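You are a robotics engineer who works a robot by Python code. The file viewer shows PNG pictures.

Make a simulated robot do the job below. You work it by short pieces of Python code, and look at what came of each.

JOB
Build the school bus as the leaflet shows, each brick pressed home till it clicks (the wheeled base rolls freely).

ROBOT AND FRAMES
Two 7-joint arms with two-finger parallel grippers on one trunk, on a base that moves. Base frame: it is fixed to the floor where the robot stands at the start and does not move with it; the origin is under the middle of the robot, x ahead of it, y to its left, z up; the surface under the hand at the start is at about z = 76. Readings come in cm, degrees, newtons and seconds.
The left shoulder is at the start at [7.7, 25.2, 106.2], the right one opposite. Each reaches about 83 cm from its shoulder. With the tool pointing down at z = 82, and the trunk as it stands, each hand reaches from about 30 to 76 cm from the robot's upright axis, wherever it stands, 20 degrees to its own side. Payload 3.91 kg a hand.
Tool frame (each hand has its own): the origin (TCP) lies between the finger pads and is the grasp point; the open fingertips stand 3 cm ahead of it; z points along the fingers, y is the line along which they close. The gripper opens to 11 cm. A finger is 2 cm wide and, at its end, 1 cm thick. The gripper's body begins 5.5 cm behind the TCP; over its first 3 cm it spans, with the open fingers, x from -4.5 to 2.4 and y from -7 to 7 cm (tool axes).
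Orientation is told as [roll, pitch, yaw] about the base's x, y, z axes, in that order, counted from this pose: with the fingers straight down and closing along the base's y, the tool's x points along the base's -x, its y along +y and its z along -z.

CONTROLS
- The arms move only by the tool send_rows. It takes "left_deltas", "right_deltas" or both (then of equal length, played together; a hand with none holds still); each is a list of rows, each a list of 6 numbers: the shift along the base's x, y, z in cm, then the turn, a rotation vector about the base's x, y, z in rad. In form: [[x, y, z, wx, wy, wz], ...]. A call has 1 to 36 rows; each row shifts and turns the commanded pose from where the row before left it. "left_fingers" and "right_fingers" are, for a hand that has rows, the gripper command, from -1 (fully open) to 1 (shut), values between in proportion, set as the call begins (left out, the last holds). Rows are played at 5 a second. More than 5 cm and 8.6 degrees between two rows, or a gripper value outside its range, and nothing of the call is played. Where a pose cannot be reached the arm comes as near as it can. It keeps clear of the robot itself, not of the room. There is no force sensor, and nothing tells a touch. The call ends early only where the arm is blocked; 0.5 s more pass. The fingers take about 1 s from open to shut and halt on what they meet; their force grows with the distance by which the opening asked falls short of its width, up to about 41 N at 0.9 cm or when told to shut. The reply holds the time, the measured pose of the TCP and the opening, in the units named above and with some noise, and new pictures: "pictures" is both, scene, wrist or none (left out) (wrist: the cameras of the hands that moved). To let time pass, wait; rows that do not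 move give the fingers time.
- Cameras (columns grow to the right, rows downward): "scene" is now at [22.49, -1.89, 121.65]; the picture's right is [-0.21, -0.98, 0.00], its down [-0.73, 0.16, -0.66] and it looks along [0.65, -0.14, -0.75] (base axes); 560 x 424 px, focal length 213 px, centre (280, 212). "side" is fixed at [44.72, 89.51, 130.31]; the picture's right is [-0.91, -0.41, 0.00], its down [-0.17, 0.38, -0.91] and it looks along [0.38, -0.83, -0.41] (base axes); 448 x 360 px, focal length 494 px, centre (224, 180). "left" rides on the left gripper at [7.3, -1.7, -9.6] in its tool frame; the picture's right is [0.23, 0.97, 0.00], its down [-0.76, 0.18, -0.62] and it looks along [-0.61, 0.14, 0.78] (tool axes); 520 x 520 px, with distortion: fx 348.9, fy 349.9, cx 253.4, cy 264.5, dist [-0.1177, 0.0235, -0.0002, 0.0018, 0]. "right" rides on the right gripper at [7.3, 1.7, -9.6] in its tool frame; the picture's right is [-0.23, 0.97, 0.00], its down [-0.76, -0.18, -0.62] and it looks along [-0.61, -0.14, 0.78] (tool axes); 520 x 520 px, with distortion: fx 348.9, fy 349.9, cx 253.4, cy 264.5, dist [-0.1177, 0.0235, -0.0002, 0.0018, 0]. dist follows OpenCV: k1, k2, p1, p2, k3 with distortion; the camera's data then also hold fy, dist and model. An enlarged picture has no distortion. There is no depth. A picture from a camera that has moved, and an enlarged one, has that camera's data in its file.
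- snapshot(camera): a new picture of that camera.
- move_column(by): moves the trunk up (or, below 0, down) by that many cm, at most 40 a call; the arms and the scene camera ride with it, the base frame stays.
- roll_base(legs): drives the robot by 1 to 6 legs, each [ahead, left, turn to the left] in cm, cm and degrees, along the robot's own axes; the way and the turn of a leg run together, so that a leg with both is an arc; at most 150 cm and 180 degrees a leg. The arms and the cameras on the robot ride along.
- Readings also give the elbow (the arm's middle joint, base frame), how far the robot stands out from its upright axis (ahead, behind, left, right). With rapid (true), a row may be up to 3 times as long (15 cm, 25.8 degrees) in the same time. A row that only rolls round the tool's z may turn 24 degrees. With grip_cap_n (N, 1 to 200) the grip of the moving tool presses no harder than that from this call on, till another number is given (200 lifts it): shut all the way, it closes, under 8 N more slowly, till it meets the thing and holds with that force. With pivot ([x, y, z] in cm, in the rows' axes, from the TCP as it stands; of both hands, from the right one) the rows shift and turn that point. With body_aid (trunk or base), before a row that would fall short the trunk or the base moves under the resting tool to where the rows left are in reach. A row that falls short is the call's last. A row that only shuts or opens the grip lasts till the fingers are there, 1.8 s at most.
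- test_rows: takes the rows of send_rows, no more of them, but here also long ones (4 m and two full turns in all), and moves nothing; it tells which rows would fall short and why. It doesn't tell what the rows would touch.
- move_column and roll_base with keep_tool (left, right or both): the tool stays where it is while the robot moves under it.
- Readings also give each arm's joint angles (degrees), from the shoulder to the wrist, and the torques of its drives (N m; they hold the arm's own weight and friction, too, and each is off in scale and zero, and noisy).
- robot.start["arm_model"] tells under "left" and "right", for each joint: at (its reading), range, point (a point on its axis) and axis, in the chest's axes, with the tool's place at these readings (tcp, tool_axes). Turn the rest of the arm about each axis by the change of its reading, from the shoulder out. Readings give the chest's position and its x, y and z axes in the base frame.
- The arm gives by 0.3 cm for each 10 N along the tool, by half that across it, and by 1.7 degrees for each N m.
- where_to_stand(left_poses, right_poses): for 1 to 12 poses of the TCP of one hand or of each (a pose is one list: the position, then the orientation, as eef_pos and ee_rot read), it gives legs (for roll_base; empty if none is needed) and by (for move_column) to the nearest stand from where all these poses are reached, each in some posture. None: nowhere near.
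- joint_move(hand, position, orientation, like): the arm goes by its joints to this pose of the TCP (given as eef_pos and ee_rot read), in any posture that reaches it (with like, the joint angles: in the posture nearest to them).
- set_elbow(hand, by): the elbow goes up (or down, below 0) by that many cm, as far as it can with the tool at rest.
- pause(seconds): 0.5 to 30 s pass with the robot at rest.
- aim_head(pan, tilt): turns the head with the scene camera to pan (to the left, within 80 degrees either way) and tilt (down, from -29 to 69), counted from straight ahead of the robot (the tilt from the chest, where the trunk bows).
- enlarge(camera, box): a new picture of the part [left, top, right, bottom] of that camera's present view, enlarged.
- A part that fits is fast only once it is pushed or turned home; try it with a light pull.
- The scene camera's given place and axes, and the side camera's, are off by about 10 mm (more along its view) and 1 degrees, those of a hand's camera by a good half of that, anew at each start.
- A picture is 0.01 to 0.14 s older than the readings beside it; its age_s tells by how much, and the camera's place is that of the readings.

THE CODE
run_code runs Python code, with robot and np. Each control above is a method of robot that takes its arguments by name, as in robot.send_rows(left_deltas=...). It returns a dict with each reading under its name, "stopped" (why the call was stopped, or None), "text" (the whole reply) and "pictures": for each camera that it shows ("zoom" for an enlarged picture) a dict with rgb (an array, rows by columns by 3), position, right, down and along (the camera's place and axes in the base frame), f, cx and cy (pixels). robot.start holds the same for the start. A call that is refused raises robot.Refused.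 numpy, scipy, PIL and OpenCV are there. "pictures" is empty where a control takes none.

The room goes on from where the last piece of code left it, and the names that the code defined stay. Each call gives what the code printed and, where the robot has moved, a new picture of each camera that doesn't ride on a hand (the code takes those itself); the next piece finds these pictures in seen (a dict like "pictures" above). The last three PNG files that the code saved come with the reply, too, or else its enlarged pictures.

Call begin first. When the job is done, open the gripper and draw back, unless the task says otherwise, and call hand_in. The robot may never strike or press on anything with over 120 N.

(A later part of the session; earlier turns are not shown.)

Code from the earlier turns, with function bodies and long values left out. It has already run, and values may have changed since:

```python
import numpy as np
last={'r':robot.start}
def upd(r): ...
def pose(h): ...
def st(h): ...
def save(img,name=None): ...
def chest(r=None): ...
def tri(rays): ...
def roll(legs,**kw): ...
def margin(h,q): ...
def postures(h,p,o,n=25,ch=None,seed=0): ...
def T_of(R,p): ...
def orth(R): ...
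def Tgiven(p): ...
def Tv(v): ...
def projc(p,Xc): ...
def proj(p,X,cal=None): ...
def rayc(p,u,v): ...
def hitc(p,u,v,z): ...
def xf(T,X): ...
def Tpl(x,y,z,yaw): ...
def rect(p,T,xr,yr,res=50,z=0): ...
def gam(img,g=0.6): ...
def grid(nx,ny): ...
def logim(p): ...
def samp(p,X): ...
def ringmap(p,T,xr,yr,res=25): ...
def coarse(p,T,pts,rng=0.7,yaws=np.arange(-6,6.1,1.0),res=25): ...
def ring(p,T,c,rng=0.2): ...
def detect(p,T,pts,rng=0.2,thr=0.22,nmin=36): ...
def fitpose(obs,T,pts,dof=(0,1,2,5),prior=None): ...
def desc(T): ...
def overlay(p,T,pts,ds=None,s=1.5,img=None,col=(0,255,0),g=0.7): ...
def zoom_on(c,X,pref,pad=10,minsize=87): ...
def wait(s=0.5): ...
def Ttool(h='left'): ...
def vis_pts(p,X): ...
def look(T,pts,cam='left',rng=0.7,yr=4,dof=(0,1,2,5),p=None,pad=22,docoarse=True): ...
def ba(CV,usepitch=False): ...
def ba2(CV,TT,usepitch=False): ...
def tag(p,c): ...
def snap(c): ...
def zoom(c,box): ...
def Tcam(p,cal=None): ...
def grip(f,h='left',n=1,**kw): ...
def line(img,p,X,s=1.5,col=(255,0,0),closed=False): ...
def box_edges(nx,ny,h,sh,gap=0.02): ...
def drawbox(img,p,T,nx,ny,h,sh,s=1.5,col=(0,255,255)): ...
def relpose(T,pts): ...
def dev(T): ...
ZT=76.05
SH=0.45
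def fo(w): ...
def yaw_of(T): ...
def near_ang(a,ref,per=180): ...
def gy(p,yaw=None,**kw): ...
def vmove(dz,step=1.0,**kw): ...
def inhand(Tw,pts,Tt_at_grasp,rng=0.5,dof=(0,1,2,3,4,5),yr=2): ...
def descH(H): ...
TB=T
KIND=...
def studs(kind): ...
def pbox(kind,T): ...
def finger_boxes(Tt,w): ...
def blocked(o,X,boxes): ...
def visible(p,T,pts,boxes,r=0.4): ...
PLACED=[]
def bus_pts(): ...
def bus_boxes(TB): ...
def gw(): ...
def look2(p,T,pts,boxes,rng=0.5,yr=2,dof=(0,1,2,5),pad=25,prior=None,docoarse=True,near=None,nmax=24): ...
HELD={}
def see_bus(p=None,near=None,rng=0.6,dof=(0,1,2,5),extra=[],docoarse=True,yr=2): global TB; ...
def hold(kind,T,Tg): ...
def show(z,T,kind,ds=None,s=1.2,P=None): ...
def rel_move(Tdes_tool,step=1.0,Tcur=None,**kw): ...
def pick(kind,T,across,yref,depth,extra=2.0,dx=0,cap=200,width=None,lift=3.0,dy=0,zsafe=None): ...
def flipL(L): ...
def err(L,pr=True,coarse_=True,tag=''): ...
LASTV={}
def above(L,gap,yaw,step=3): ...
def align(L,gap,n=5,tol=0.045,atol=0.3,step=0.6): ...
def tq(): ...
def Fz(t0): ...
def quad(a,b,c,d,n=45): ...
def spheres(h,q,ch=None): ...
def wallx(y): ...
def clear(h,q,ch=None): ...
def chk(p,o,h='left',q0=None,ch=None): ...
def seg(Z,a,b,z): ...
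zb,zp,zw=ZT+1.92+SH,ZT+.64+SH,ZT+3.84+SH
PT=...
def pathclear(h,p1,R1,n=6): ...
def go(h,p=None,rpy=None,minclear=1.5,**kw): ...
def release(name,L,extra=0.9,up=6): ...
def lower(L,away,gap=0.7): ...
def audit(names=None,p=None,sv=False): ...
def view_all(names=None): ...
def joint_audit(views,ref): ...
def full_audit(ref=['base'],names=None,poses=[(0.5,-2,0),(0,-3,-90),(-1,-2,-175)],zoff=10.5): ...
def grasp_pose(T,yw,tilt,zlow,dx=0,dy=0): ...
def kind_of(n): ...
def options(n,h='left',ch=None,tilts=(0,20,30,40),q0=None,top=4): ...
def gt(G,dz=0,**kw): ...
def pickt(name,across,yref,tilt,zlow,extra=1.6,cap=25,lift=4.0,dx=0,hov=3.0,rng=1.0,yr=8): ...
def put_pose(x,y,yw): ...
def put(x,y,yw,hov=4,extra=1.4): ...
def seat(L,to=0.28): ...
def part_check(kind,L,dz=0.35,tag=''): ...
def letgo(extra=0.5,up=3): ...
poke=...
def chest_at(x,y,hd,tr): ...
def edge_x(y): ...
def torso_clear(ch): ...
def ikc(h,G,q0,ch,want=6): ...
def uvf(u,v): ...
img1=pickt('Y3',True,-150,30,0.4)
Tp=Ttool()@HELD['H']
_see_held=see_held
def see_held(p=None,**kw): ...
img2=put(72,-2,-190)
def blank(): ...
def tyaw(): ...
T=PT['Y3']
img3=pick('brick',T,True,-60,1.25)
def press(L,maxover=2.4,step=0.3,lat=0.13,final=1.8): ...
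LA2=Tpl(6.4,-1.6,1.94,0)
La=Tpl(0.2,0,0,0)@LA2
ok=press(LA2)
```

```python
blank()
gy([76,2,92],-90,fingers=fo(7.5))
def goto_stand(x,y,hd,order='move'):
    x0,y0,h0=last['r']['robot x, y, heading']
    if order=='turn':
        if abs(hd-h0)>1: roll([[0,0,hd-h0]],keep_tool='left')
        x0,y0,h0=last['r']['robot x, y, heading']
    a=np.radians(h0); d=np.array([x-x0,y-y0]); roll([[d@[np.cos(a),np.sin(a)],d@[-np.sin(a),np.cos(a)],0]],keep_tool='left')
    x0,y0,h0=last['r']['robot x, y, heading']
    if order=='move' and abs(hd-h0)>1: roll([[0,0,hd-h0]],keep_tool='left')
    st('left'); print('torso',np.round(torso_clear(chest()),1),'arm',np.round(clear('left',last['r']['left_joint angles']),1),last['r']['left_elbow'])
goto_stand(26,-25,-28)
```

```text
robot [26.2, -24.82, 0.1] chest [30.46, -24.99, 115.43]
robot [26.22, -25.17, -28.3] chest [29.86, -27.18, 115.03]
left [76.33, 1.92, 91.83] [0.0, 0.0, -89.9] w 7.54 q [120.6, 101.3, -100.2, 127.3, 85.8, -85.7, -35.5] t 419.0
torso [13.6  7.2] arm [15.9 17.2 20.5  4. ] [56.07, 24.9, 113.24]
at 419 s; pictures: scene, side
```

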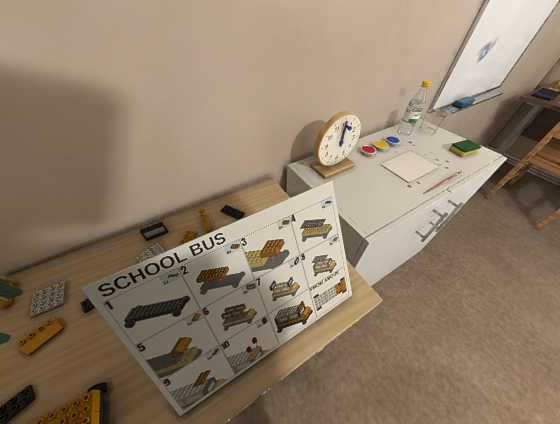

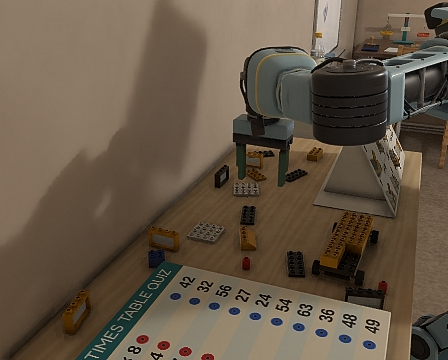

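```python
blank()
upd(robot.aim_head(pan=15,tilt=45))
def rep():
    q=last['r']['left_joint angles']; print(last['r']['left_eef_pos'],q,'clear',np.round(clear('left',q),1),'elbow',last['r']['left_elbow'])
go('left',[83,-15,88],[0,-15,-90]); rep()
go('left',[82,-30,87],[0,-15,-90]); rep()
go('left',[80,-39,86.5],[0,-20,-90]); rep()
G=grasp_pose(PT['Y6'],-90.7,-20,zb+3); chk(G[:3,3],G[:3,:3]); G=grasp_pose(PT['Y6'],-90.7,-20,ZT+.4); chk(G[:3,3],G[:3,:3])
```

```text
[82.83, -14.81, 88.09] [115.3, 74.7, -103.0, 112.6, 91.2, -63.7, -25.5] clear [11.8 11.2 16.5  3. ] elbow [68.21, 16.32, 113.44]
[82.21, -30.46, 87.27] [114.0, 50.1, -101.8, 104.0, 87.1, -62.3, -7.9] clear [ 8.7 12.8 15.6  3. ] elbow [75.44, 4.0, 112.4]
[79.79, -38.82, 86.22] [112.6, 38.8, -101.8, 99.5, 84.4, -56.5, -0.1] clear [ 5.9 15.5 14.4  3. ] elbow [76.67, -2.59, 111.58]
[ 77.7 -47.5  84.6] [  0. -20. -91.] q [ 110.   24. -101.   87.   84.  -56.    2.] err 0.00 0.00 leaf 3.5 wall 18.0 table 12.8 link 3
[ 77.7 -47.5  79.6] [  0. -20. -91.] q [ 106.   22. -103.   83.   81.  -52.    1.] err 0.00 0.00 leaf 3.9 wall 18.0 table 7.8 link 0
at 424 s; pictures: scene, side
```

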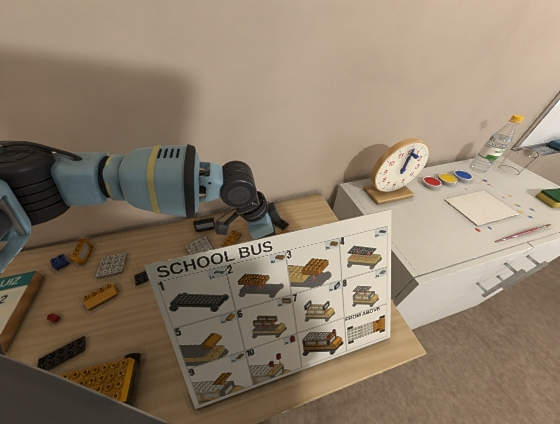

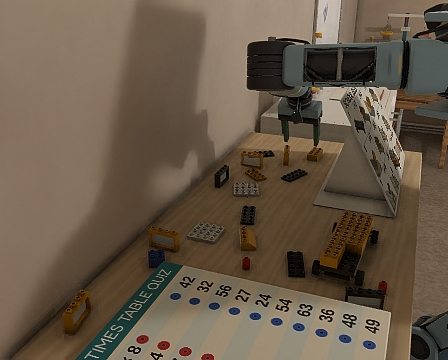

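```python
blank()
r=upd(robot.set_elbow(hand='left',by=4)); rep()
img1=pickt('Y6',True,-90,-20,0.4,hov=2.5,lift=3); rep()
save(img1)
```

```text
[79.81, -38.81, 86.23] [121.5, 36.2, -114.9, 99.2, 90.6, -47.7, 0.2] clear [ 5.9 15.6 14.5  3. ] elbow [76.76, -3.57, 115.78]
part xyz [ 77.536 -48.375  78.307] rpy [  0.     0.   -90.71] 8 / 8 0.0013
part xyz [ 77.596 -48.35   78.378] rpy [  0.     0.   -90.58] 8 / 8 0.0009
held xyz [ 77.804 -48.383  81.363] rpy [  0.09  -0.   -90.58] 8 / 8 0.0011 w 3.06
[77.82, -47.35, 82.5] [115.8, 21.0, -114.1, 85.6, 90.6, -45.9, 2.6] clear [ 4.  17.9 10.7  3. ] elbow [76.13, -12.55, 112.9]
at 432 s; pictures: scene, side, im0070.png
```

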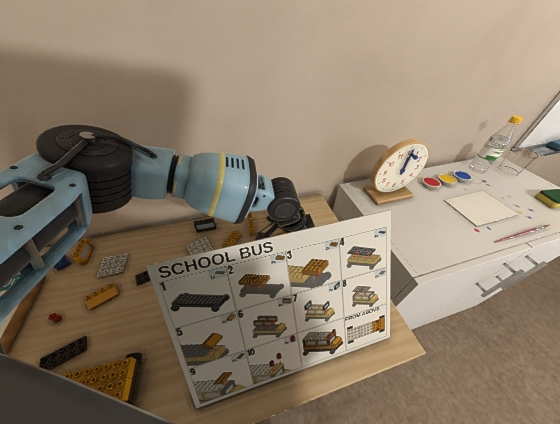

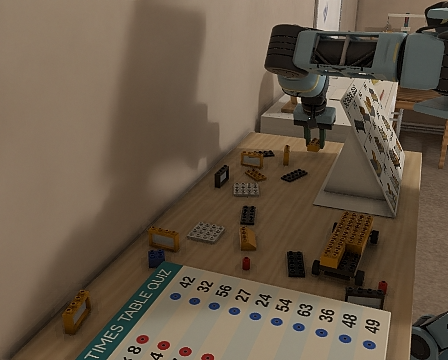

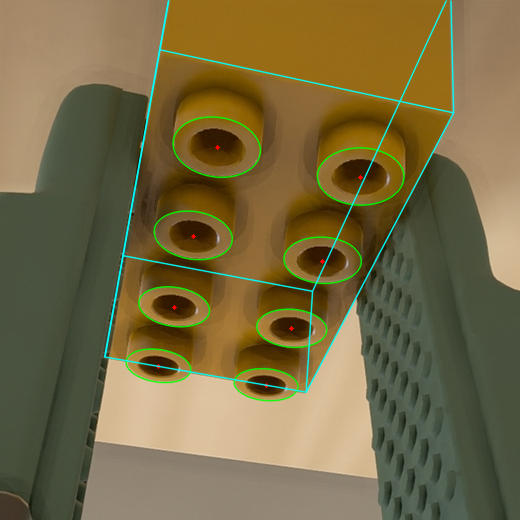

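```python
blank()
go('left',[79,-44,85.5],[0,-20,-90]); go('left',[81,-20,86],[0,-20,-90]); rep()
img1=put(73.5,-3,-90); rep()
go('left',[80,-18,87],[0,0,-100])
img2=pickt('K3',True,-110,0,0.1,hov=3,lift=3); rep()
go('left',[79,-20,84],[0,0,-100])
img3=put(76.5,-15,-90)
save(np.hstack([img1,img2,img3]))
```

```text
[80.97, -19.94, 86.15] [124.1, 68.1, -118.9, 114.6, 90.0, -50.2, -18.3] clear [ 8.4 13.4 14.4  3. ] elbow [70.73, 13.36, 115.23]
put xyz [73.392 -2.767 78.387] rpy [  0.   0. -90.] 8 / 8 0.0012
[73.35, -1.79, 85.28] [118.5, 106.1, -114.0, 128.0, 90.2, -57.7, -43.8] clear [15.7 20.1 13.5  4. ] elbow [53.19, 25.89, 112.53]
part xyz [ 79.063 -31.982  77.075] rpy [   0.      0.   -110.42] 10 / 10 0.0021
part xyz [ 78.98  -32.034  76.995] rpy [   0.      0.   -110.39] 10 / 10 0.0015
held xyz [ 78.931 -31.957  79.988] rpy [   0.3     0.2  -110.36] 10 / 10 0.0015 w 3.08
[78.95, -31.89, 82.06] [114.3, 37.3, -110.6, 99.5, 84.4, -69.0, -18.8] clear [ 5.3 16.5 10.7  3. ] elbow [76.78, -3.42, 112.37]
put xyz [ 76.595 -15.042  77.078] rpy [  0.     0.   -89.72] 10 / 10 0.0029
at 462 s; pictures: scene, side, im0072.png
```

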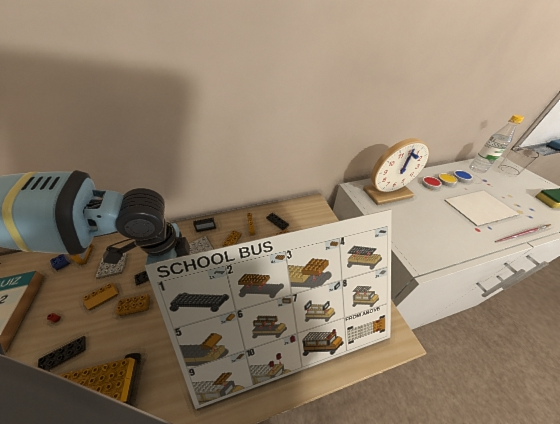

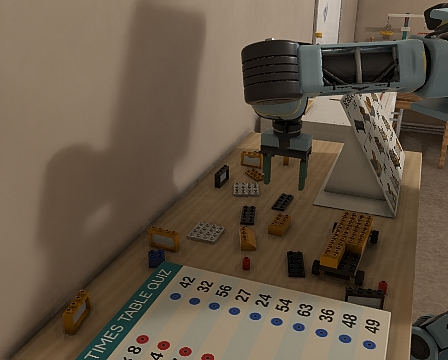

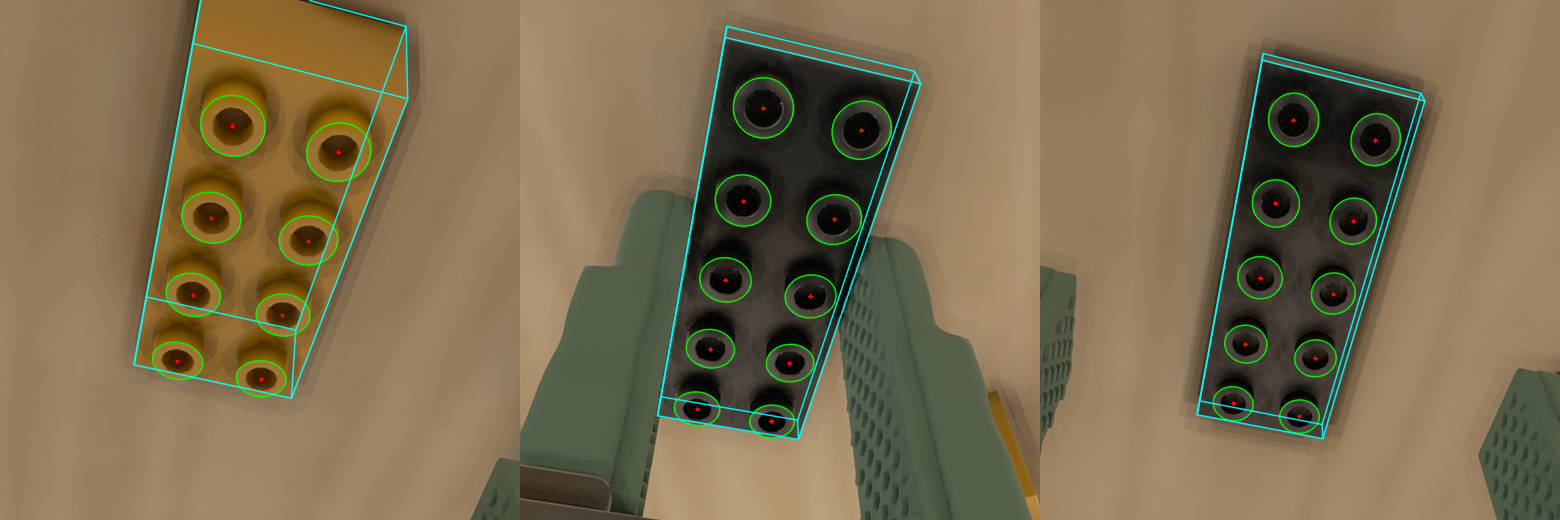

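```python
blank()
go('left',[85,-22,87],[0,-20,-65]); rep()
G=grasp_pose(PT['K4'],-56.4,-20,zp+5); chk(G[:3,3],G[:3,:3]); G=grasp_pose(PT['K4'],-56.4,-20,ZT+.1); chk(G[:3,3],G[:3,:3])
img1=pickt('K4',False,-56,-20,0.08,hov=5,lift=6.5,extra=1.4,cap=20); rep()
save(img1)
```

```text
[85.22, -21.89, 87.09] [116.2, 64.8, -106.9, 110.3, 80.2, -54.4, 11.2] clear [ 9.8 10.5 15.2  3. ] elbow [71.82, 11.78, 113.57]
[ 92.6 -42.5  85.3] [  0. -20. -56.] q [ 111.   26. -102.   68.   85.  -56.   17.] err 0.00 0.00 leaf 6.9 wall 5.0 table 13.5 link 0
[ 92.6 -42.5  79.3] [  0. -20. -56.] q [ 105.   23. -103.   63.   84.  -51.   15.] err 0.00 0.00 leaf 4.4 wall 5.0 table 7.5 link 0
part xyz [ 93.026 -43.304  77.076] rpy [ 0.    0.   33.75] 10 / 10 0.0013
part xyz [ 93.19  -43.298  77.069] rpy [ 0.    0.   33.74] 10 / 10 0.0013
held xyz [ 93.2   -43.413  83.609] rpy [-0.    0.19 33.54] 10 / 10 0.002 w 7.87
[92.62, -42.52, 85.73] [112.2, 26.1, -103.2, 68.6, 86.3, -55.4, 17.1] clear [ 7.2  5.1 14.   0. ] elbow [76.57, -9.73, 111.39]
at 472 s; pictures: scene, side, im0074.png
```

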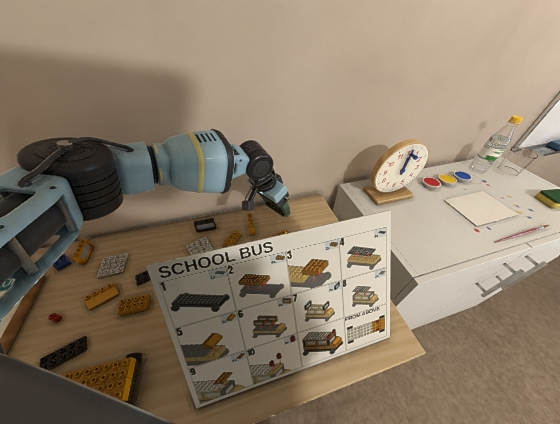

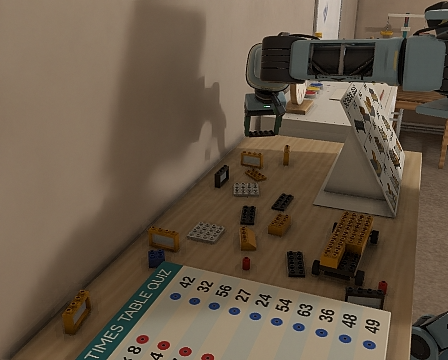

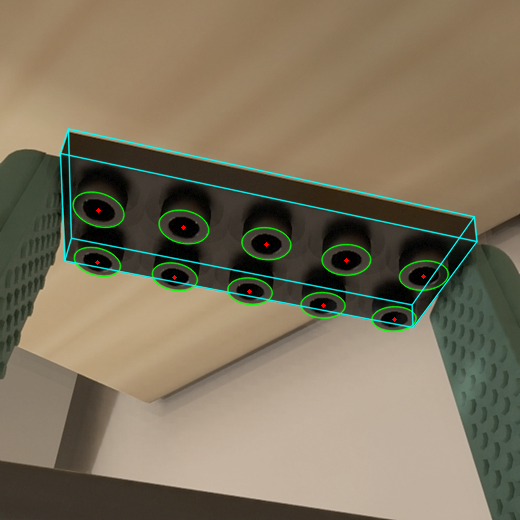

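```python
blank()
go('left',[86,-22,86],[0,-20,-65]); go('left',[76,-8,86],[0,-20,-90]); rep()
img=put(68.5,-9.7,-90,extra=1.1); rep()
gy([76,2,92],-90)
goto_stand(25.5,-8,0,order='turn')
upd(robot.aim_head(pan=0,tilt=52))
save(img)
```

```text
[76.2, -8.11, 86.03] [113.9, 92.6, -108.8, 125.4, 88.6, -55.3, -32.2] clear [11.9 17.4 14.2  3. ] elbow [60.24, 23.23, 113.51]
put xyz [68.486 -9.613 77.219] rpy [0.   0.   0.18] 10 / 10 0.0016
[68.4, -8.5, 84.13] [104.6, 98.1, -108.0, 139.6, 74.5, -50.7, -19.6] clear [ 8.2 25.5 12.2  4. ] elbow [57.79, 24.39, 113.65]
robot [25.74, -25.22, -0.0] chest [30.62, -25.18, 114.42]
robot [26.13, -7.89, -0.2] chest [30.41, -8.07, 114.47]
left [76.1, 1.22, 92.02] [-0.5, 0.5, -90.4] w 8.98 q [115.6, 26.6, -92.8, 97.3, 88.8, -87.4, -19.3] t 492.1
torso [19.1 13.1] arm [15.2 17.3 20.6  4. ] [64.06, 29.19, 112.73]
at 493 s; pictures: scene, side, im0076.png
```

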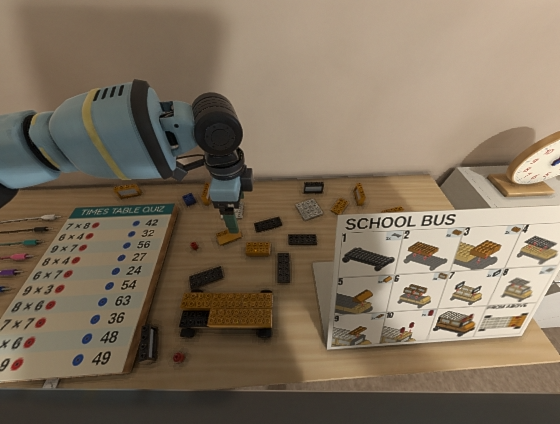

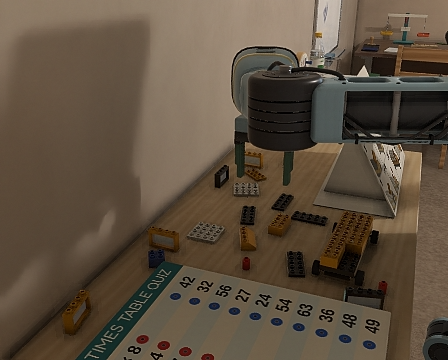

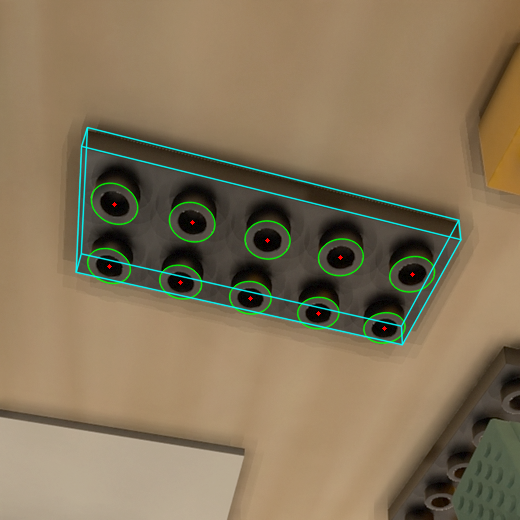

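```python
blank()
gy([59,2,91],-70,fingers=-1); wait(); T,z,ds,rms,P=see_bus(); print(desc(T),len(ds),len(P),rms); img0=overlay(z,TB,P,ds,s=1)
assert len(ds)>=len(P)-2
gy([72,-2,88],-90)
img1=pick('brick',PT['Y6'],True,-90,-0.02,extra=1.2,cap=14,width=2.54)
LB2=Tpl(6.4,1.6,1.94,0); La=Tpl(0.2,0.2,0,0)@LB2
vmove(6,step=2); above(La,3,-90); align(La,2.6,n=2,tol=.08)
print(lower(LB2,(0.2,0.2))); seat(LB2)
save(np.hstack([img0,img1,overlay(LASTV['zb'],TB,LASTV['Pb'],LASTV['db'],s=1)]))
```

```text
xyz [57.472  2.675 79.58 ] rpy [ 0.    0.   89.72] 42 43 0.00363190420490669
part xyz [73.337 -2.911 78.398] rpy [  0.   0. -90.] 8 / 8 0.0022
part xyz [73.342 -2.778 78.434] rpy [  0.     0.   -89.89] 8 / 8 0.0042
in hand: xyz [ 0.044 -0.007 -2.622] yaw -0.15 tilt(y,x) [-0.65  1.34] 5 / 5 0.0038 w 2.5
Traceback (most recent call last):
  File "code70", line 8, in <module>
    vmove(6,step=2); above(La,3,-90); align(La,2.6,n=2,tol=.08)
                     ~~~~~^^^^^^^^^^
  File "code38", line 20, in above
    gy(Tt[:3,3],yw,step=step); wait()
    ~~^^^^^^^^^^^^^^^^^^^^^^^
  File "code31", line 10, in gy
    return go('left',p,[0,0,yaw],**kw)
  File "code44", line 13, in go
    if min(w[:2])<minclear or w[2]>0.5: raise Exception('path not clear %s to %s'%(np.round(w,1),np.round(p1,1)))
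                                        ^^^^^^^^^^^^^^^^^^^^^^^^^^^^^^^^^^^^^^^^^^^^^^^^^^^^^^^^^^^^^^^^^^^^^^^^^
Exception: path not clear [11.3 23.6  0.8] to [55.8  9.3 87.1]
at 505 s; pictures: scene, side
```

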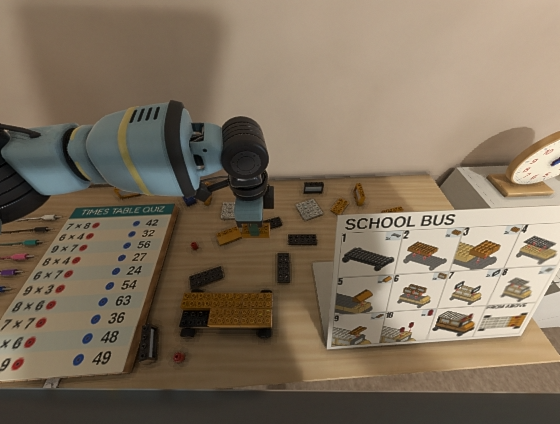

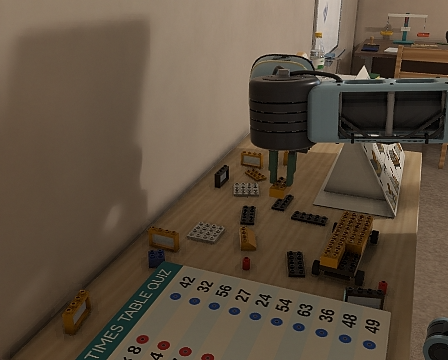

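```python
blank()
goto_stand(21,-8,0); wait(); see_held(); print(descH(HELD['H']))
above(La,3,-90); align(La,2.6,n=2,tol=.08)
print(lower(LB2,(0.2,0.2))); seat(LB2); st('left')
save(np.hstack([img0,img1,overlay(LASTV['zb'],TB,LASTV['Pb'],LASTV['db'],s=1)]))
```

```text
robot [20.54, -8.12, -0.6] chest [25.22, -8.17, 114.54]
left [73.32, -2.96, 89.98] [0.3, 0.2, -89.8] w 2.5 q [113.1, 18.6, -93.1, 87.2, 86.3, -85.7, -20.3] t 507.0
torso [23.7 17.8] arm [10.4 20.3 18.5  3. ] [59.68, 24.52, 111.72]
in hand: xyz [ 0.037 -0.009 -2.604] yaw -0.16 tilt(y,x) [-0.64  0.74]
 d [ 0.034 -0.215  2.873] rot [-1.34  0.55 -0.06] | n 5 7 / 7 rms 0.002 0.001 | bus [57.31  2.51 79.66] 89.71 | Hz 2.632
 d [0.03  0.022 2.601] rot [ 0.03  0.31 -0.1 ] | n 5 8 / 8 rms 0.002 0.002 | bus [57.33  2.55 79.58] 89.76 | Hz 2.633
 d [0.031 0.015 2.601] rot [ 0.04  0.18 -0.07] | n 5 8 / 8 rms 0.003 0.001 | bus [57.32  2.55 79.58] 89.76 | Hz 2.629
 d [0.05  0.028 0.719] rot [ 0.14  0.01 -0.07] | n 5 5 / 5 rms 0.002 0.002 | bus [57.36  2.61 79.61] 89.83 | Hz 2.617
 d [0.251 0.227 0.714] rot [ 0.1   0.05 -0.1 ] | n 5 5 / 5 rms 0.001 0.001 | bus [57.36  2.6  79.61] 89.83 | Hz 2.624
 d [ 0.035 -0.069  0.706] rot [-0.1   0.02  0.01] | n 5 7 / 7 rms 0.002 0.002 | bus [57.38  2.43 79.64] 89.74 | Hz 2.627
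 d [-0.053  0.032  0.708] rot [0.12 0.05 0.01] | n 5 4 / 4 rms 0.002 0.002 | bus [57.36  2.66 79.66] 89.77 | Hz 2.622
 d [-0.051  0.03   0.712] rot [ 0.32  0.02 -0.  ] | n 5 6 / 6 rms 0.002 0.001 | bus [57.36  2.65 79.66] 89.76 | Hz 2.62
 d [0.059 0.031 0.715] rot [ 0.42 -0.05  0.02] | n 5 6 / 6 rms 0.002 0.001 | bus [57.41  2.4  79.62] 89.74 | Hz 2.615
False
seated d [-0.024  0.039  0.447] rot [ 0.05  0.24 -0.03] | n 5 4 / 4 rms 0.002 0.001 | bus [57.26  2.47 79.8 ] 89.67 | Hz 2.612
left [55.72, 8.87, 84.8] [-1.1, 0.6, -90.2] w 2.5 q [106.6, 46.3, -100.0, 131.5, 74.3, -82.5, -3.0] t 518.2
at 518 s; pictures: scene, side, im0079.png
```

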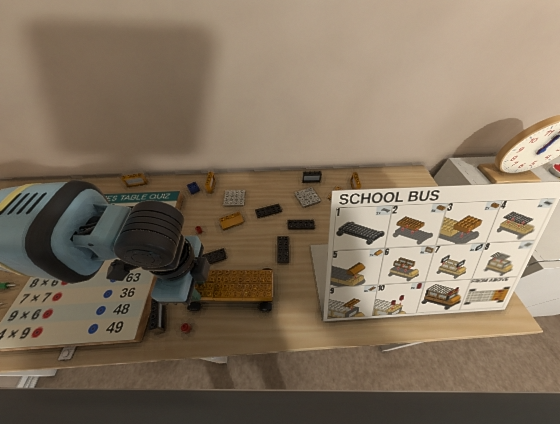

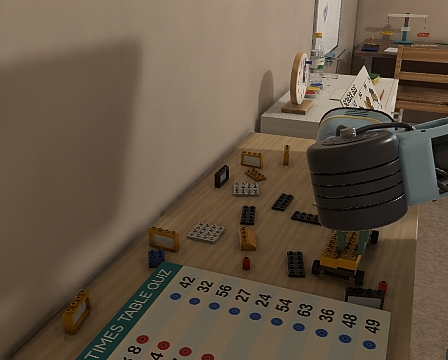

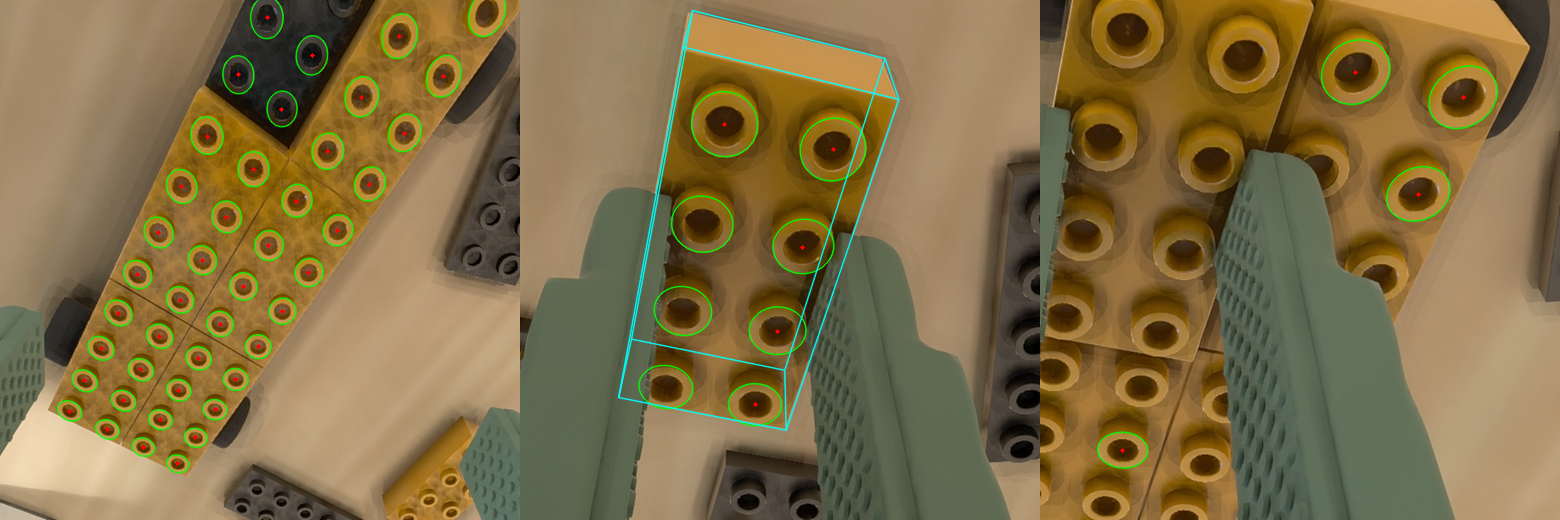

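```python
blank()
letgo(); d,w,img=part_check('brick',LB2)
if np.abs(d[:2]).max()<0.1 and d[2]<0.46:
    PLACED.append(('B2','brick',LB2))
    poke(6.4,1.6,2.3,over=2.2,relook=False,yaw=-90); poke(4.8,1.7,1.94); poke(7.6,1.7,1.94); poke(4.8,-1.6,1.94); poke(7.6,-1.6,1.94); vmove(4,step=2)
    full_audit(ref=['A0','B0','A1','B1'],poses=[(0.5,3,0),(0,4,-90),(-1,3,-175)],zoff=12)
save(img)
```

```text
check d [-0.012  0.109  0.396] rot [-2.93 -0.25  0.  ] 8 / 8 0.001
at 522 s; pictures: scene, side, im0081.png
```

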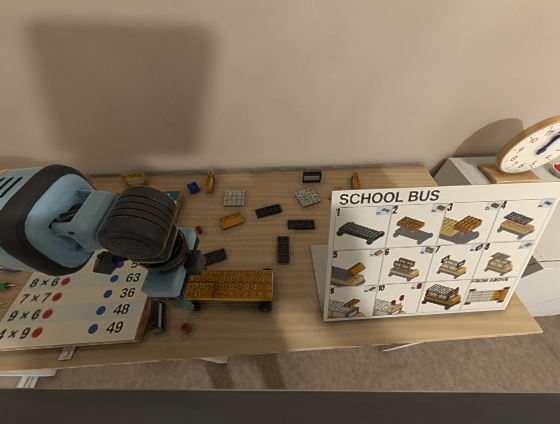

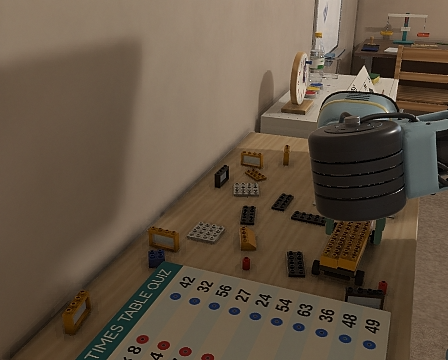

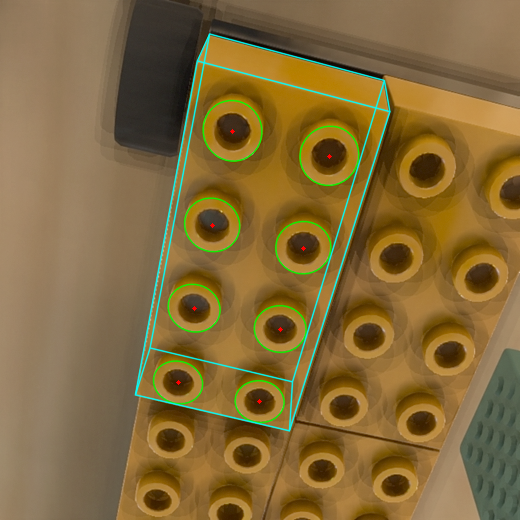

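```python
blank()
poke(6.4,1.45,2.33,over=0.35,relook=False,yaw=-90); vmove(1.5); grip(fo(7.5)); wait()
d,w,img=part_check('brick',LB2)
dy_bottom=d[1]+2.37*np.radians(w[0]); print(dy_bottom)
if abs(dy_bottom)<0.07 and abs(d[0])<.07 and abs(w[0])<2:
    PLACED.append(('B2','brick',LB2))
    poke(6.4,1.6,2.3,over=2.2,relook=False,yaw=-90); poke(4.8,1.7,1.94); poke(7.6,1.7,1.94); poke(4.8,-1.6,1.94); poke(7.6,-1.6,1.94); vmove(4,step=2)
    full_audit(ref=['A0','B0','A1','B1'],poses=[(0.5,3,0),(0,4,-90),(-1,3,-175)],zoff=12)
save(img)
```

```text
poke 6.4 1.45 F [ 2. -0.  3.] sunk 0.18 bus [57.33  2.66 79.69]
 check d [0.006 0.004 0.345] rot [-0.34  0.03  0.01] 8 / 8 0.0017
-0.009789990701529944
poke 6.4 1.6 F [-3. -2. 36.] sunk 0.42 bus [57.31  2.61 79.64]
poke 4.8 1.7 F [-3.  2. 34.] sunk 0.24 bus [57.36  2.54 79.76]
poke 7.6 1.7 F [-3. -0. 34.] sunk 0.24 bus [57.31  2.42 79.68]
poke 4.8 -1.6 F [-3.  2. 35.] sunk -0.06 bus [57.28  2.34 79.62]
poke 7.6 -1.6 F [-2.  1. 33.] sunk 0.02 bus [57.26  2.52 79.64]
rms 0.0034
A2 d [-0.001 -0.004 -0.013] rot [ 0.64  0.03 -0.03] corner z [-0.03   0.006 -0.033  0.003]
B2 d [-0.    -0.002 -0.   ] rot [-0.15  0.08 -0.1 ] corner z [ 0.009  0.    -0.    -0.009]
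at 579 s; pictures: scene, side, im0083.png
```

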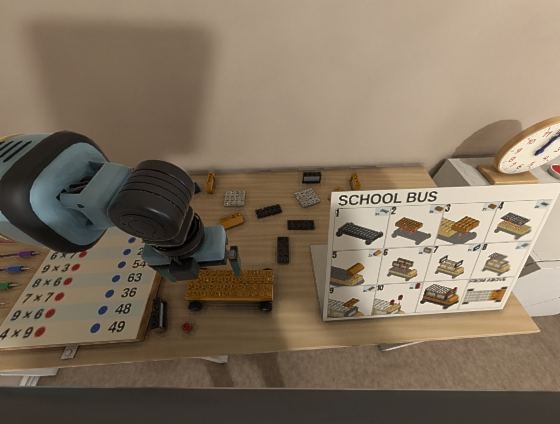

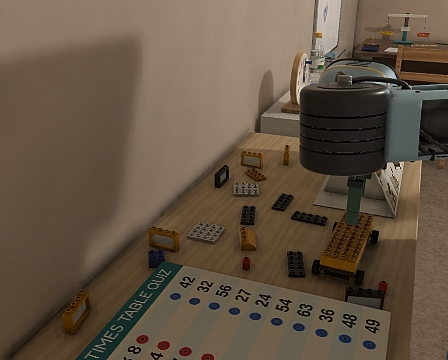

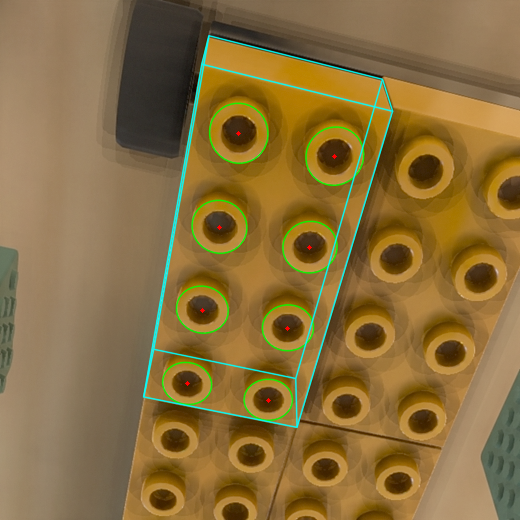

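```python
blank()
def carry(L,away,yaw,zs=90,gap0=2.0):
    La=Tpl(away[0],away[1],0,0)@L; p=pose('left')[0]
    if p[2]<zs: vmove(zs-p[2],step=2)
    Tt=TB@La; gy([Tt[0,3],Tt[1,3],max(zs,Tt[2,3]+gap0+4)],yaw); above(La,gap0+.3,yaw); align(La,gap0,n=2,tol=.08)
    print('aligned',lower(L,away))
def settle(name,kind,L,pokes,yaw,first=None):
    """after letting go: check, level with a light touch, press home at the given local points"""
    h=KIND[kind][2]+SH; first=first or (L[0,3],L[1,3]); imgs=[]
    for it in range(3):
        d,w,img=part_check(kind,L); db=d[:2]+h*np.radians([-w[1],w[0]])
        if np.abs(db).max()>0.11 or d[2]>0.55: save(img); raise Exception('not seated %s'%db)
        if np.abs(w[:2]).max()<1.5 and d[2]<0.43: break
        if it==2: save(img); raise Exception('not level')
        poke(*first,L[2,3]+0.38,over=0.35,relook=False,yaw=yaw); vmove(1.5); grip(fo(7.5)); wait()
    PLACED.append((name,kind,L))
    poke(*first,L[2,3]+0.35,over=2.2,relook=False,yaw=yaw)
    for x,y in pokes: poke(x,y,L[2,3])
    vmove(2.5,step=1.5); grip(fo(9)); wait()
    PLACED.pop(); d,w,img=part_check(kind,L,dz=0,tag=name); PLACED.append((name,kind,L))
    return img
ZK=2.58
LKA0=Tpl(-5.6,-1.6,ZK,0)
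gy([64,8,90],-70)
img1=pick('p25',PT['K1'],True,-90,-0.06,extra=1.2,cap=14,width=2.54,dx=0.8)
carry(LKA0,(0,0),-90); seat(LKA0,0.2)
save(np.hstack([img1,overlay(LASTV['zb'],TB,LASTV['Pb'],LASTV['db'],s=1)]))
```

```text
part xyz [65.762  9.634 77.205] rpy [  0.     0.   110.35] 10 / 10 0.0024
part xyz [65.796  9.646 77.153] rpy [  0.     0.   110.34] 10 / 10 0.0013
in hand: xyz [-0.758 -0.004 -2.557] yaw 179.83 tilt(y,x) [ 0.04 -0.19] 7 / 7 0.0007 w 2.51
 d [ 0.039 -0.236  2.226] rot [ 0.11  0.64 -0.02] | n 7 14 / 14 rms 0.0 0.002 | bus [57.31  2.38 79.7 ] 89.52 | Hz 2.583
 d [-0.044  0.03   1.972] rot [ 0.27  0.05 -0.03] | n 7 14 / 14 rms 0.001 0.003 | bus [57.41  2.37 79.67] 89.44 | Hz 2.575
 d [-0.044  0.03   1.968] rot [ 0.32  0.08 -0.03] | n 7 14 / 14 rms 0.0 0.002 | bus [57.41  2.37 79.67] 89.44 | Hz 2.578
 d [0.125 0.04  0.798] rot [ 0.28  0.17 -0.06] | n 7 12 / 13 rms 0.001 0.004 | bus [57.24  2.44 79.63] 89.47 | Hz 2.592
 d [0.124 0.04  0.786] rot [ 0.21  0.2  -0.01] | n 7 13 / 14 rms 0.001 0.003 | bus [57.25  2.44 79.64] 89.43 | Hz 2.595
 d [-0.076 -0.06   0.687] rot [ 0.22  0.17 -0.01] | n 7 14 / 14 rms 0.001 0.002 | bus [57.4   2.37 79.73] 89.43 | Hz 2.591
 d [-0.077  0.046  0.68 ] rot [ 0.16  0.19 -0.  ] | n 7 13 / 13 rms 0.001 0.003 | bus [57.4   2.43 79.66] 89.43 | Hz 2.595
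 d [-0.077 -0.059  0.782] rot [0.26 0.16 0.01] | n 7 13 / 14 rms 0.001 0.002 | bus [57.35  2.49 79.7 ] 89.41 | Hz 2.591
 d [0.027 0.044 0.68 ] rot [ 0.22  0.17 -0.  ] | n 7 14 / 14 rms 0.001 0.004 | bus [57.46  2.41 79.6 ] 89.43 | Hz 2.591
aligned True
seated d [-0.002 -0.011  0.354] rot [0.15 0.2  0.01] | n 7 12 / 12 rms 0.001 0.004 | bus [57.35  2.48 79.71] 89.41 | Hz 2.594
at 600 s; pictures: scene, side, im0085.png
```

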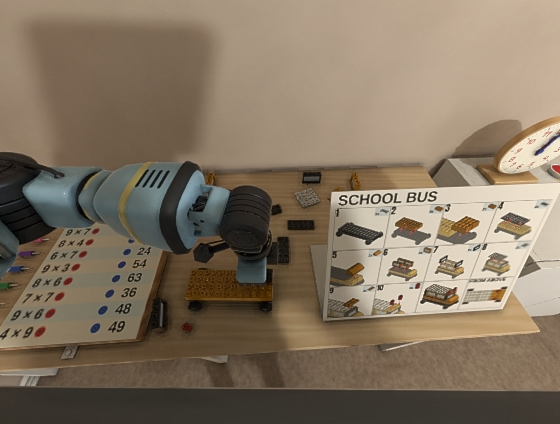

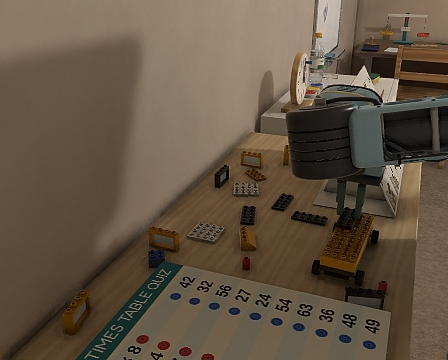

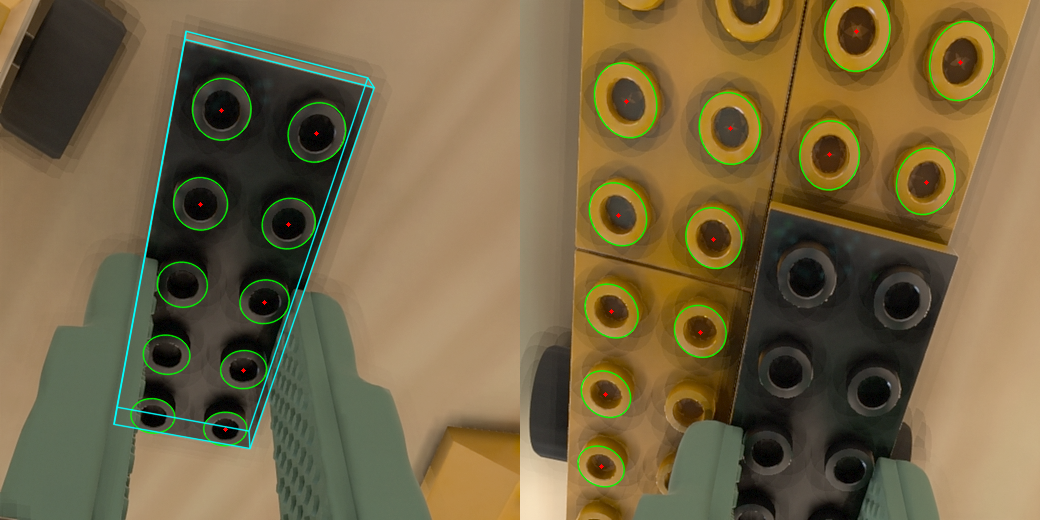

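```python
blank()
align.__defaults__=(5,0.062,0.3,0.6)
letgo(); img0=settle('KA0','p25',LKA0,[(-7.8,-1.6),(-3.2,-1.6)],-90)
LKA1=Tpl(2.4,-1.6,ZK,0)
vmove(3,step=2); gy([70,-3,90],-72)
img1=pick('p25',PT['K2'],True,-90,-0.06,extra=1.2,cap=14,width=2.54,dx=0.8)
carry(LKA1,(0.2,0),-90); seat(LKA1,0.2)
save(np.hstack([img0,img1,overlay(LASTV['zb'],TB,LASTV['Pb'],LASTV['db'],s=1)]))
```

```text
check d [ 0.001 -0.006  0.356] rot [-0.04 -0.45  0.03] 10 / 10 0.0008
poke -5.6 -1.6 F [-4. -1. 36.] sunk 0.44 bus [57.37  2.48 79.63]
poke -7.8 -1.6 F [-5.  2. 32.] sunk 0.23 bus [57.21  2.45 79.73]
poke -3.2 -1.6 F [-4.  0. 33.] sunk 0.15 bus [57.34  2.48 79.64]
KA0 check d [-0.007 -0.015 -0.009] rot [0.14 0.08 0.03] 10 / 10 0.0006
part xyz [81.761 -5.275 77.01 ] rpy [  0.     0.   -71.36] 10 / 10 0.0013
part xyz [81.789 -5.266 77.209] rpy [  0.    0.  -71.5] 10 / 10 0.0014
in hand: xyz [-0.751 -0.008 -2.591] yaw 0.13 tilt(y,x) [-0.12  0.06] 7 / 7 0.0007 w 2.5
 d [0.142 0.001 2.273] rot [0.24 0.3  0.13] | n 7 15 / 16 rms 0.001 0.005 | bus [57.27  2.47 79.73] 89.79 | Hz 2.603
 d [ 0.033 -0.003  1.905] rot [0.22 0.29 0.13] | n 7 16 / 16 rms 0.001 0.005 | bus [57.36  2.34 79.66] 89.78 | Hz 2.606
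 d [ 0.032 -0.002  1.91 ] rot [0.25 0.31 0.1 ] | n 7 16 / 17 rms 0.001 0.005 | bus [57.36  2.34 79.66] 89.8 | Hz 2.604
 d [0.045 0.084 0.677] rot [0.27 0.37 0.1 ] | n 7 14 / 15 rms 0.0 0.005 | bus [57.23  2.39 79.62] 89.8 | Hz 2.61
 d [0.245 0.085 0.679] rot [0.33 0.36 0.08] | n 7 14 / 15 rms 0.001 0.006 | bus [57.23  2.39 79.62] 89.82 | Hz 2.61
 d [-0.048 -0.011  0.692] rot [ 0.13 -0.16  0.12] | n 7 16 / 16 rms 0.001 0.007 | bus [57.3   2.38 79.55] 89.79 | Hz 2.61
aligned True
seated d [-0.002 -0.011  0.364] rot [ 0.14 -0.06 -0.01] | n 7 16 / 16 rms 0.0 0.006 | bus [57.28  2.12 79.57] 89.81 | Hz 2.607
at 649 s; pictures: scene, side, im0087.png
```

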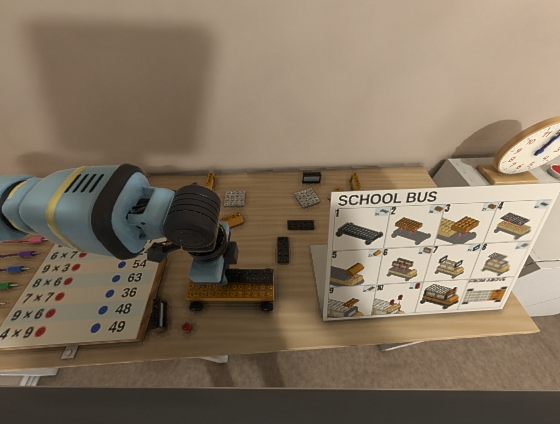

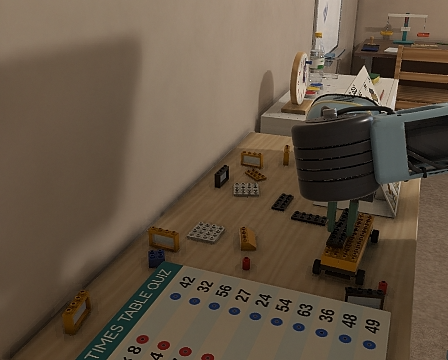

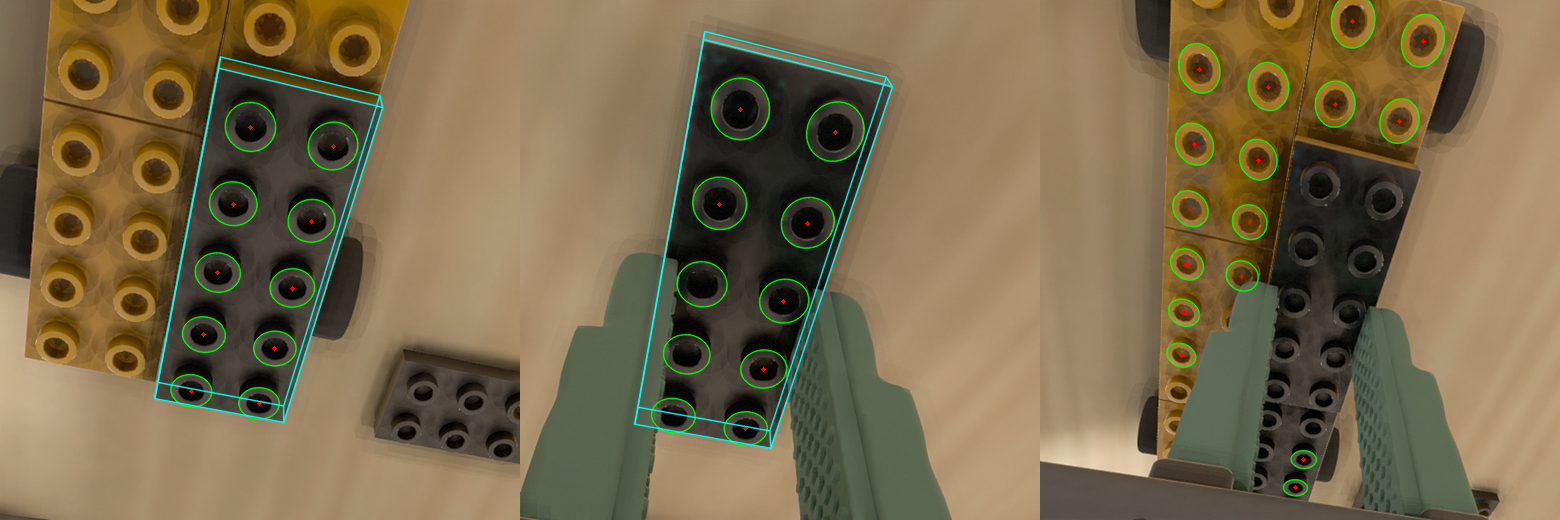

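```python
blank()
letgo(); img0=settle('KA1','p25',LKA1,[(0,-1.6),(4.8,-1.6)],-90)
LKB0=Tpl(-5.6,1.6,ZK,0)
vmove(3,step=2); gy([68,-3,90],-90)
chk([68.5,-9.6,84],[0,0,0]); chk([68.5,-9.6,84],[0,0,-179])
gy([69,-5,88],-175)
img1=pick('p25',PT['K4'],True,-180,-0.08,extra=1.2,cap=14,width=2.54,dx=0.8)
gy([69,-4,88],-170)
carry(LKB0,(0,0.2),-90); seat(LKB0,0.25)
save(np.hstack([img0,img1,overlay(LASTV['zb'],TB,LASTV['Pb'],LASTV['db'],s=1)]))
```

```text
check d [-0.011 -0.007  0.351] rot [ 0.17 -0.16 -0.01] 10 / 10 0.0009
poke 2.4 -1.6 F [-5.  0. 36.] sunk 0.45 bus [57.21  2.26 79.6 ]
poke 0 -1.6 F [-3. -2. 33.] sunk 0.07 bus [57.32  2.38 79.66]
poke 4.8 -1.6 F [-3.  0. 31.] sunk 0.10 bus [57.34  2.38 79.68]
KA1 check d [ 0.005 -0.005  0.016] rot [ 0.12 -0.08 -0.02] 10 / 10 0.0015
[68.5 -9.6 84. ] [0 0 0] q [103.  10. -92.  87.  77. -85.  78.] err 0.00 0.00 leaf 2.0 wall 26.1 table 12.7 link 3
[68.5 -9.6 84. ] [   0    0 -179] q [ 110.   10. -100.   87.   84.  -78. -100.] err 0.00 0.00 leaf 2.1 wall 22.2 table 12.7 link 3
part xyz [68.43  -9.684 77.011] rpy [ 0.    0.   -0.02] 10 / 10 0.0019
part xyz [68.401 -9.71  77.079] rpy [0.   0.   0.07] 10 / 10 0.002
in hand: xyz [-0.825 -0.004 -2.603] yaw -179.90 tilt(y,x) [0.14 0.21] 5 / 5 0.0007 w 2.49
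 d [ 0.147 -0.093  2.338] rot [-0.39  0.16 -0.29] | n 6 12 / 12 rms 0.001 0.004 | bus [57.37  2.3  79.71] 89.93 | Hz 2.606
 d [-0.001 -0.018  1.985] rot [-0.13 -0.12 -0.32] | n 7 15 / 15 rms 0.001 0.004 | bus [57.28  2.25 79.69] 89.85 | Hz 2.607
 d [-0.001 -0.018  1.988] rot [-0.17 -0.12 -0.3 ] | n 7 15 / 15 rms 0.001 0.004 | bus [57.28  2.25 79.69] 89.83 | Hz 2.606
 d [0.017 0.065 0.69 ] rot [-0.01 -0.09  0.21] | n 7 13 / 13 rms 0.001 0.004 | bus [57.26  2.19 79.67] 89.92 | Hz 2.613
 d [0.015 0.264 0.692] rot [ 0.   -0.1   0.23] | n 7 13 / 13 rms 0.001 0.004 | bus [57.26  2.19 79.67] 89.9 | Hz 2.611
 d [ 0.017 -0.039  0.694] rot [-0.05 -0.08  0.21] | n 7 13 / 13 rms 0.002 0.005 | bus [57.29  2.26 79.6 ] 89.92 | Hz 2.614
aligned True
seated d [0.004 0.003 0.347] rot [-0.09  0.07 -0.09] | n 7 13 / 13 rms 0.001 0.005 | bus [57.32  2.24 79.69] 90.17 | Hz 2.617
at 700 s; pictures: scene, side, im0089.png
```

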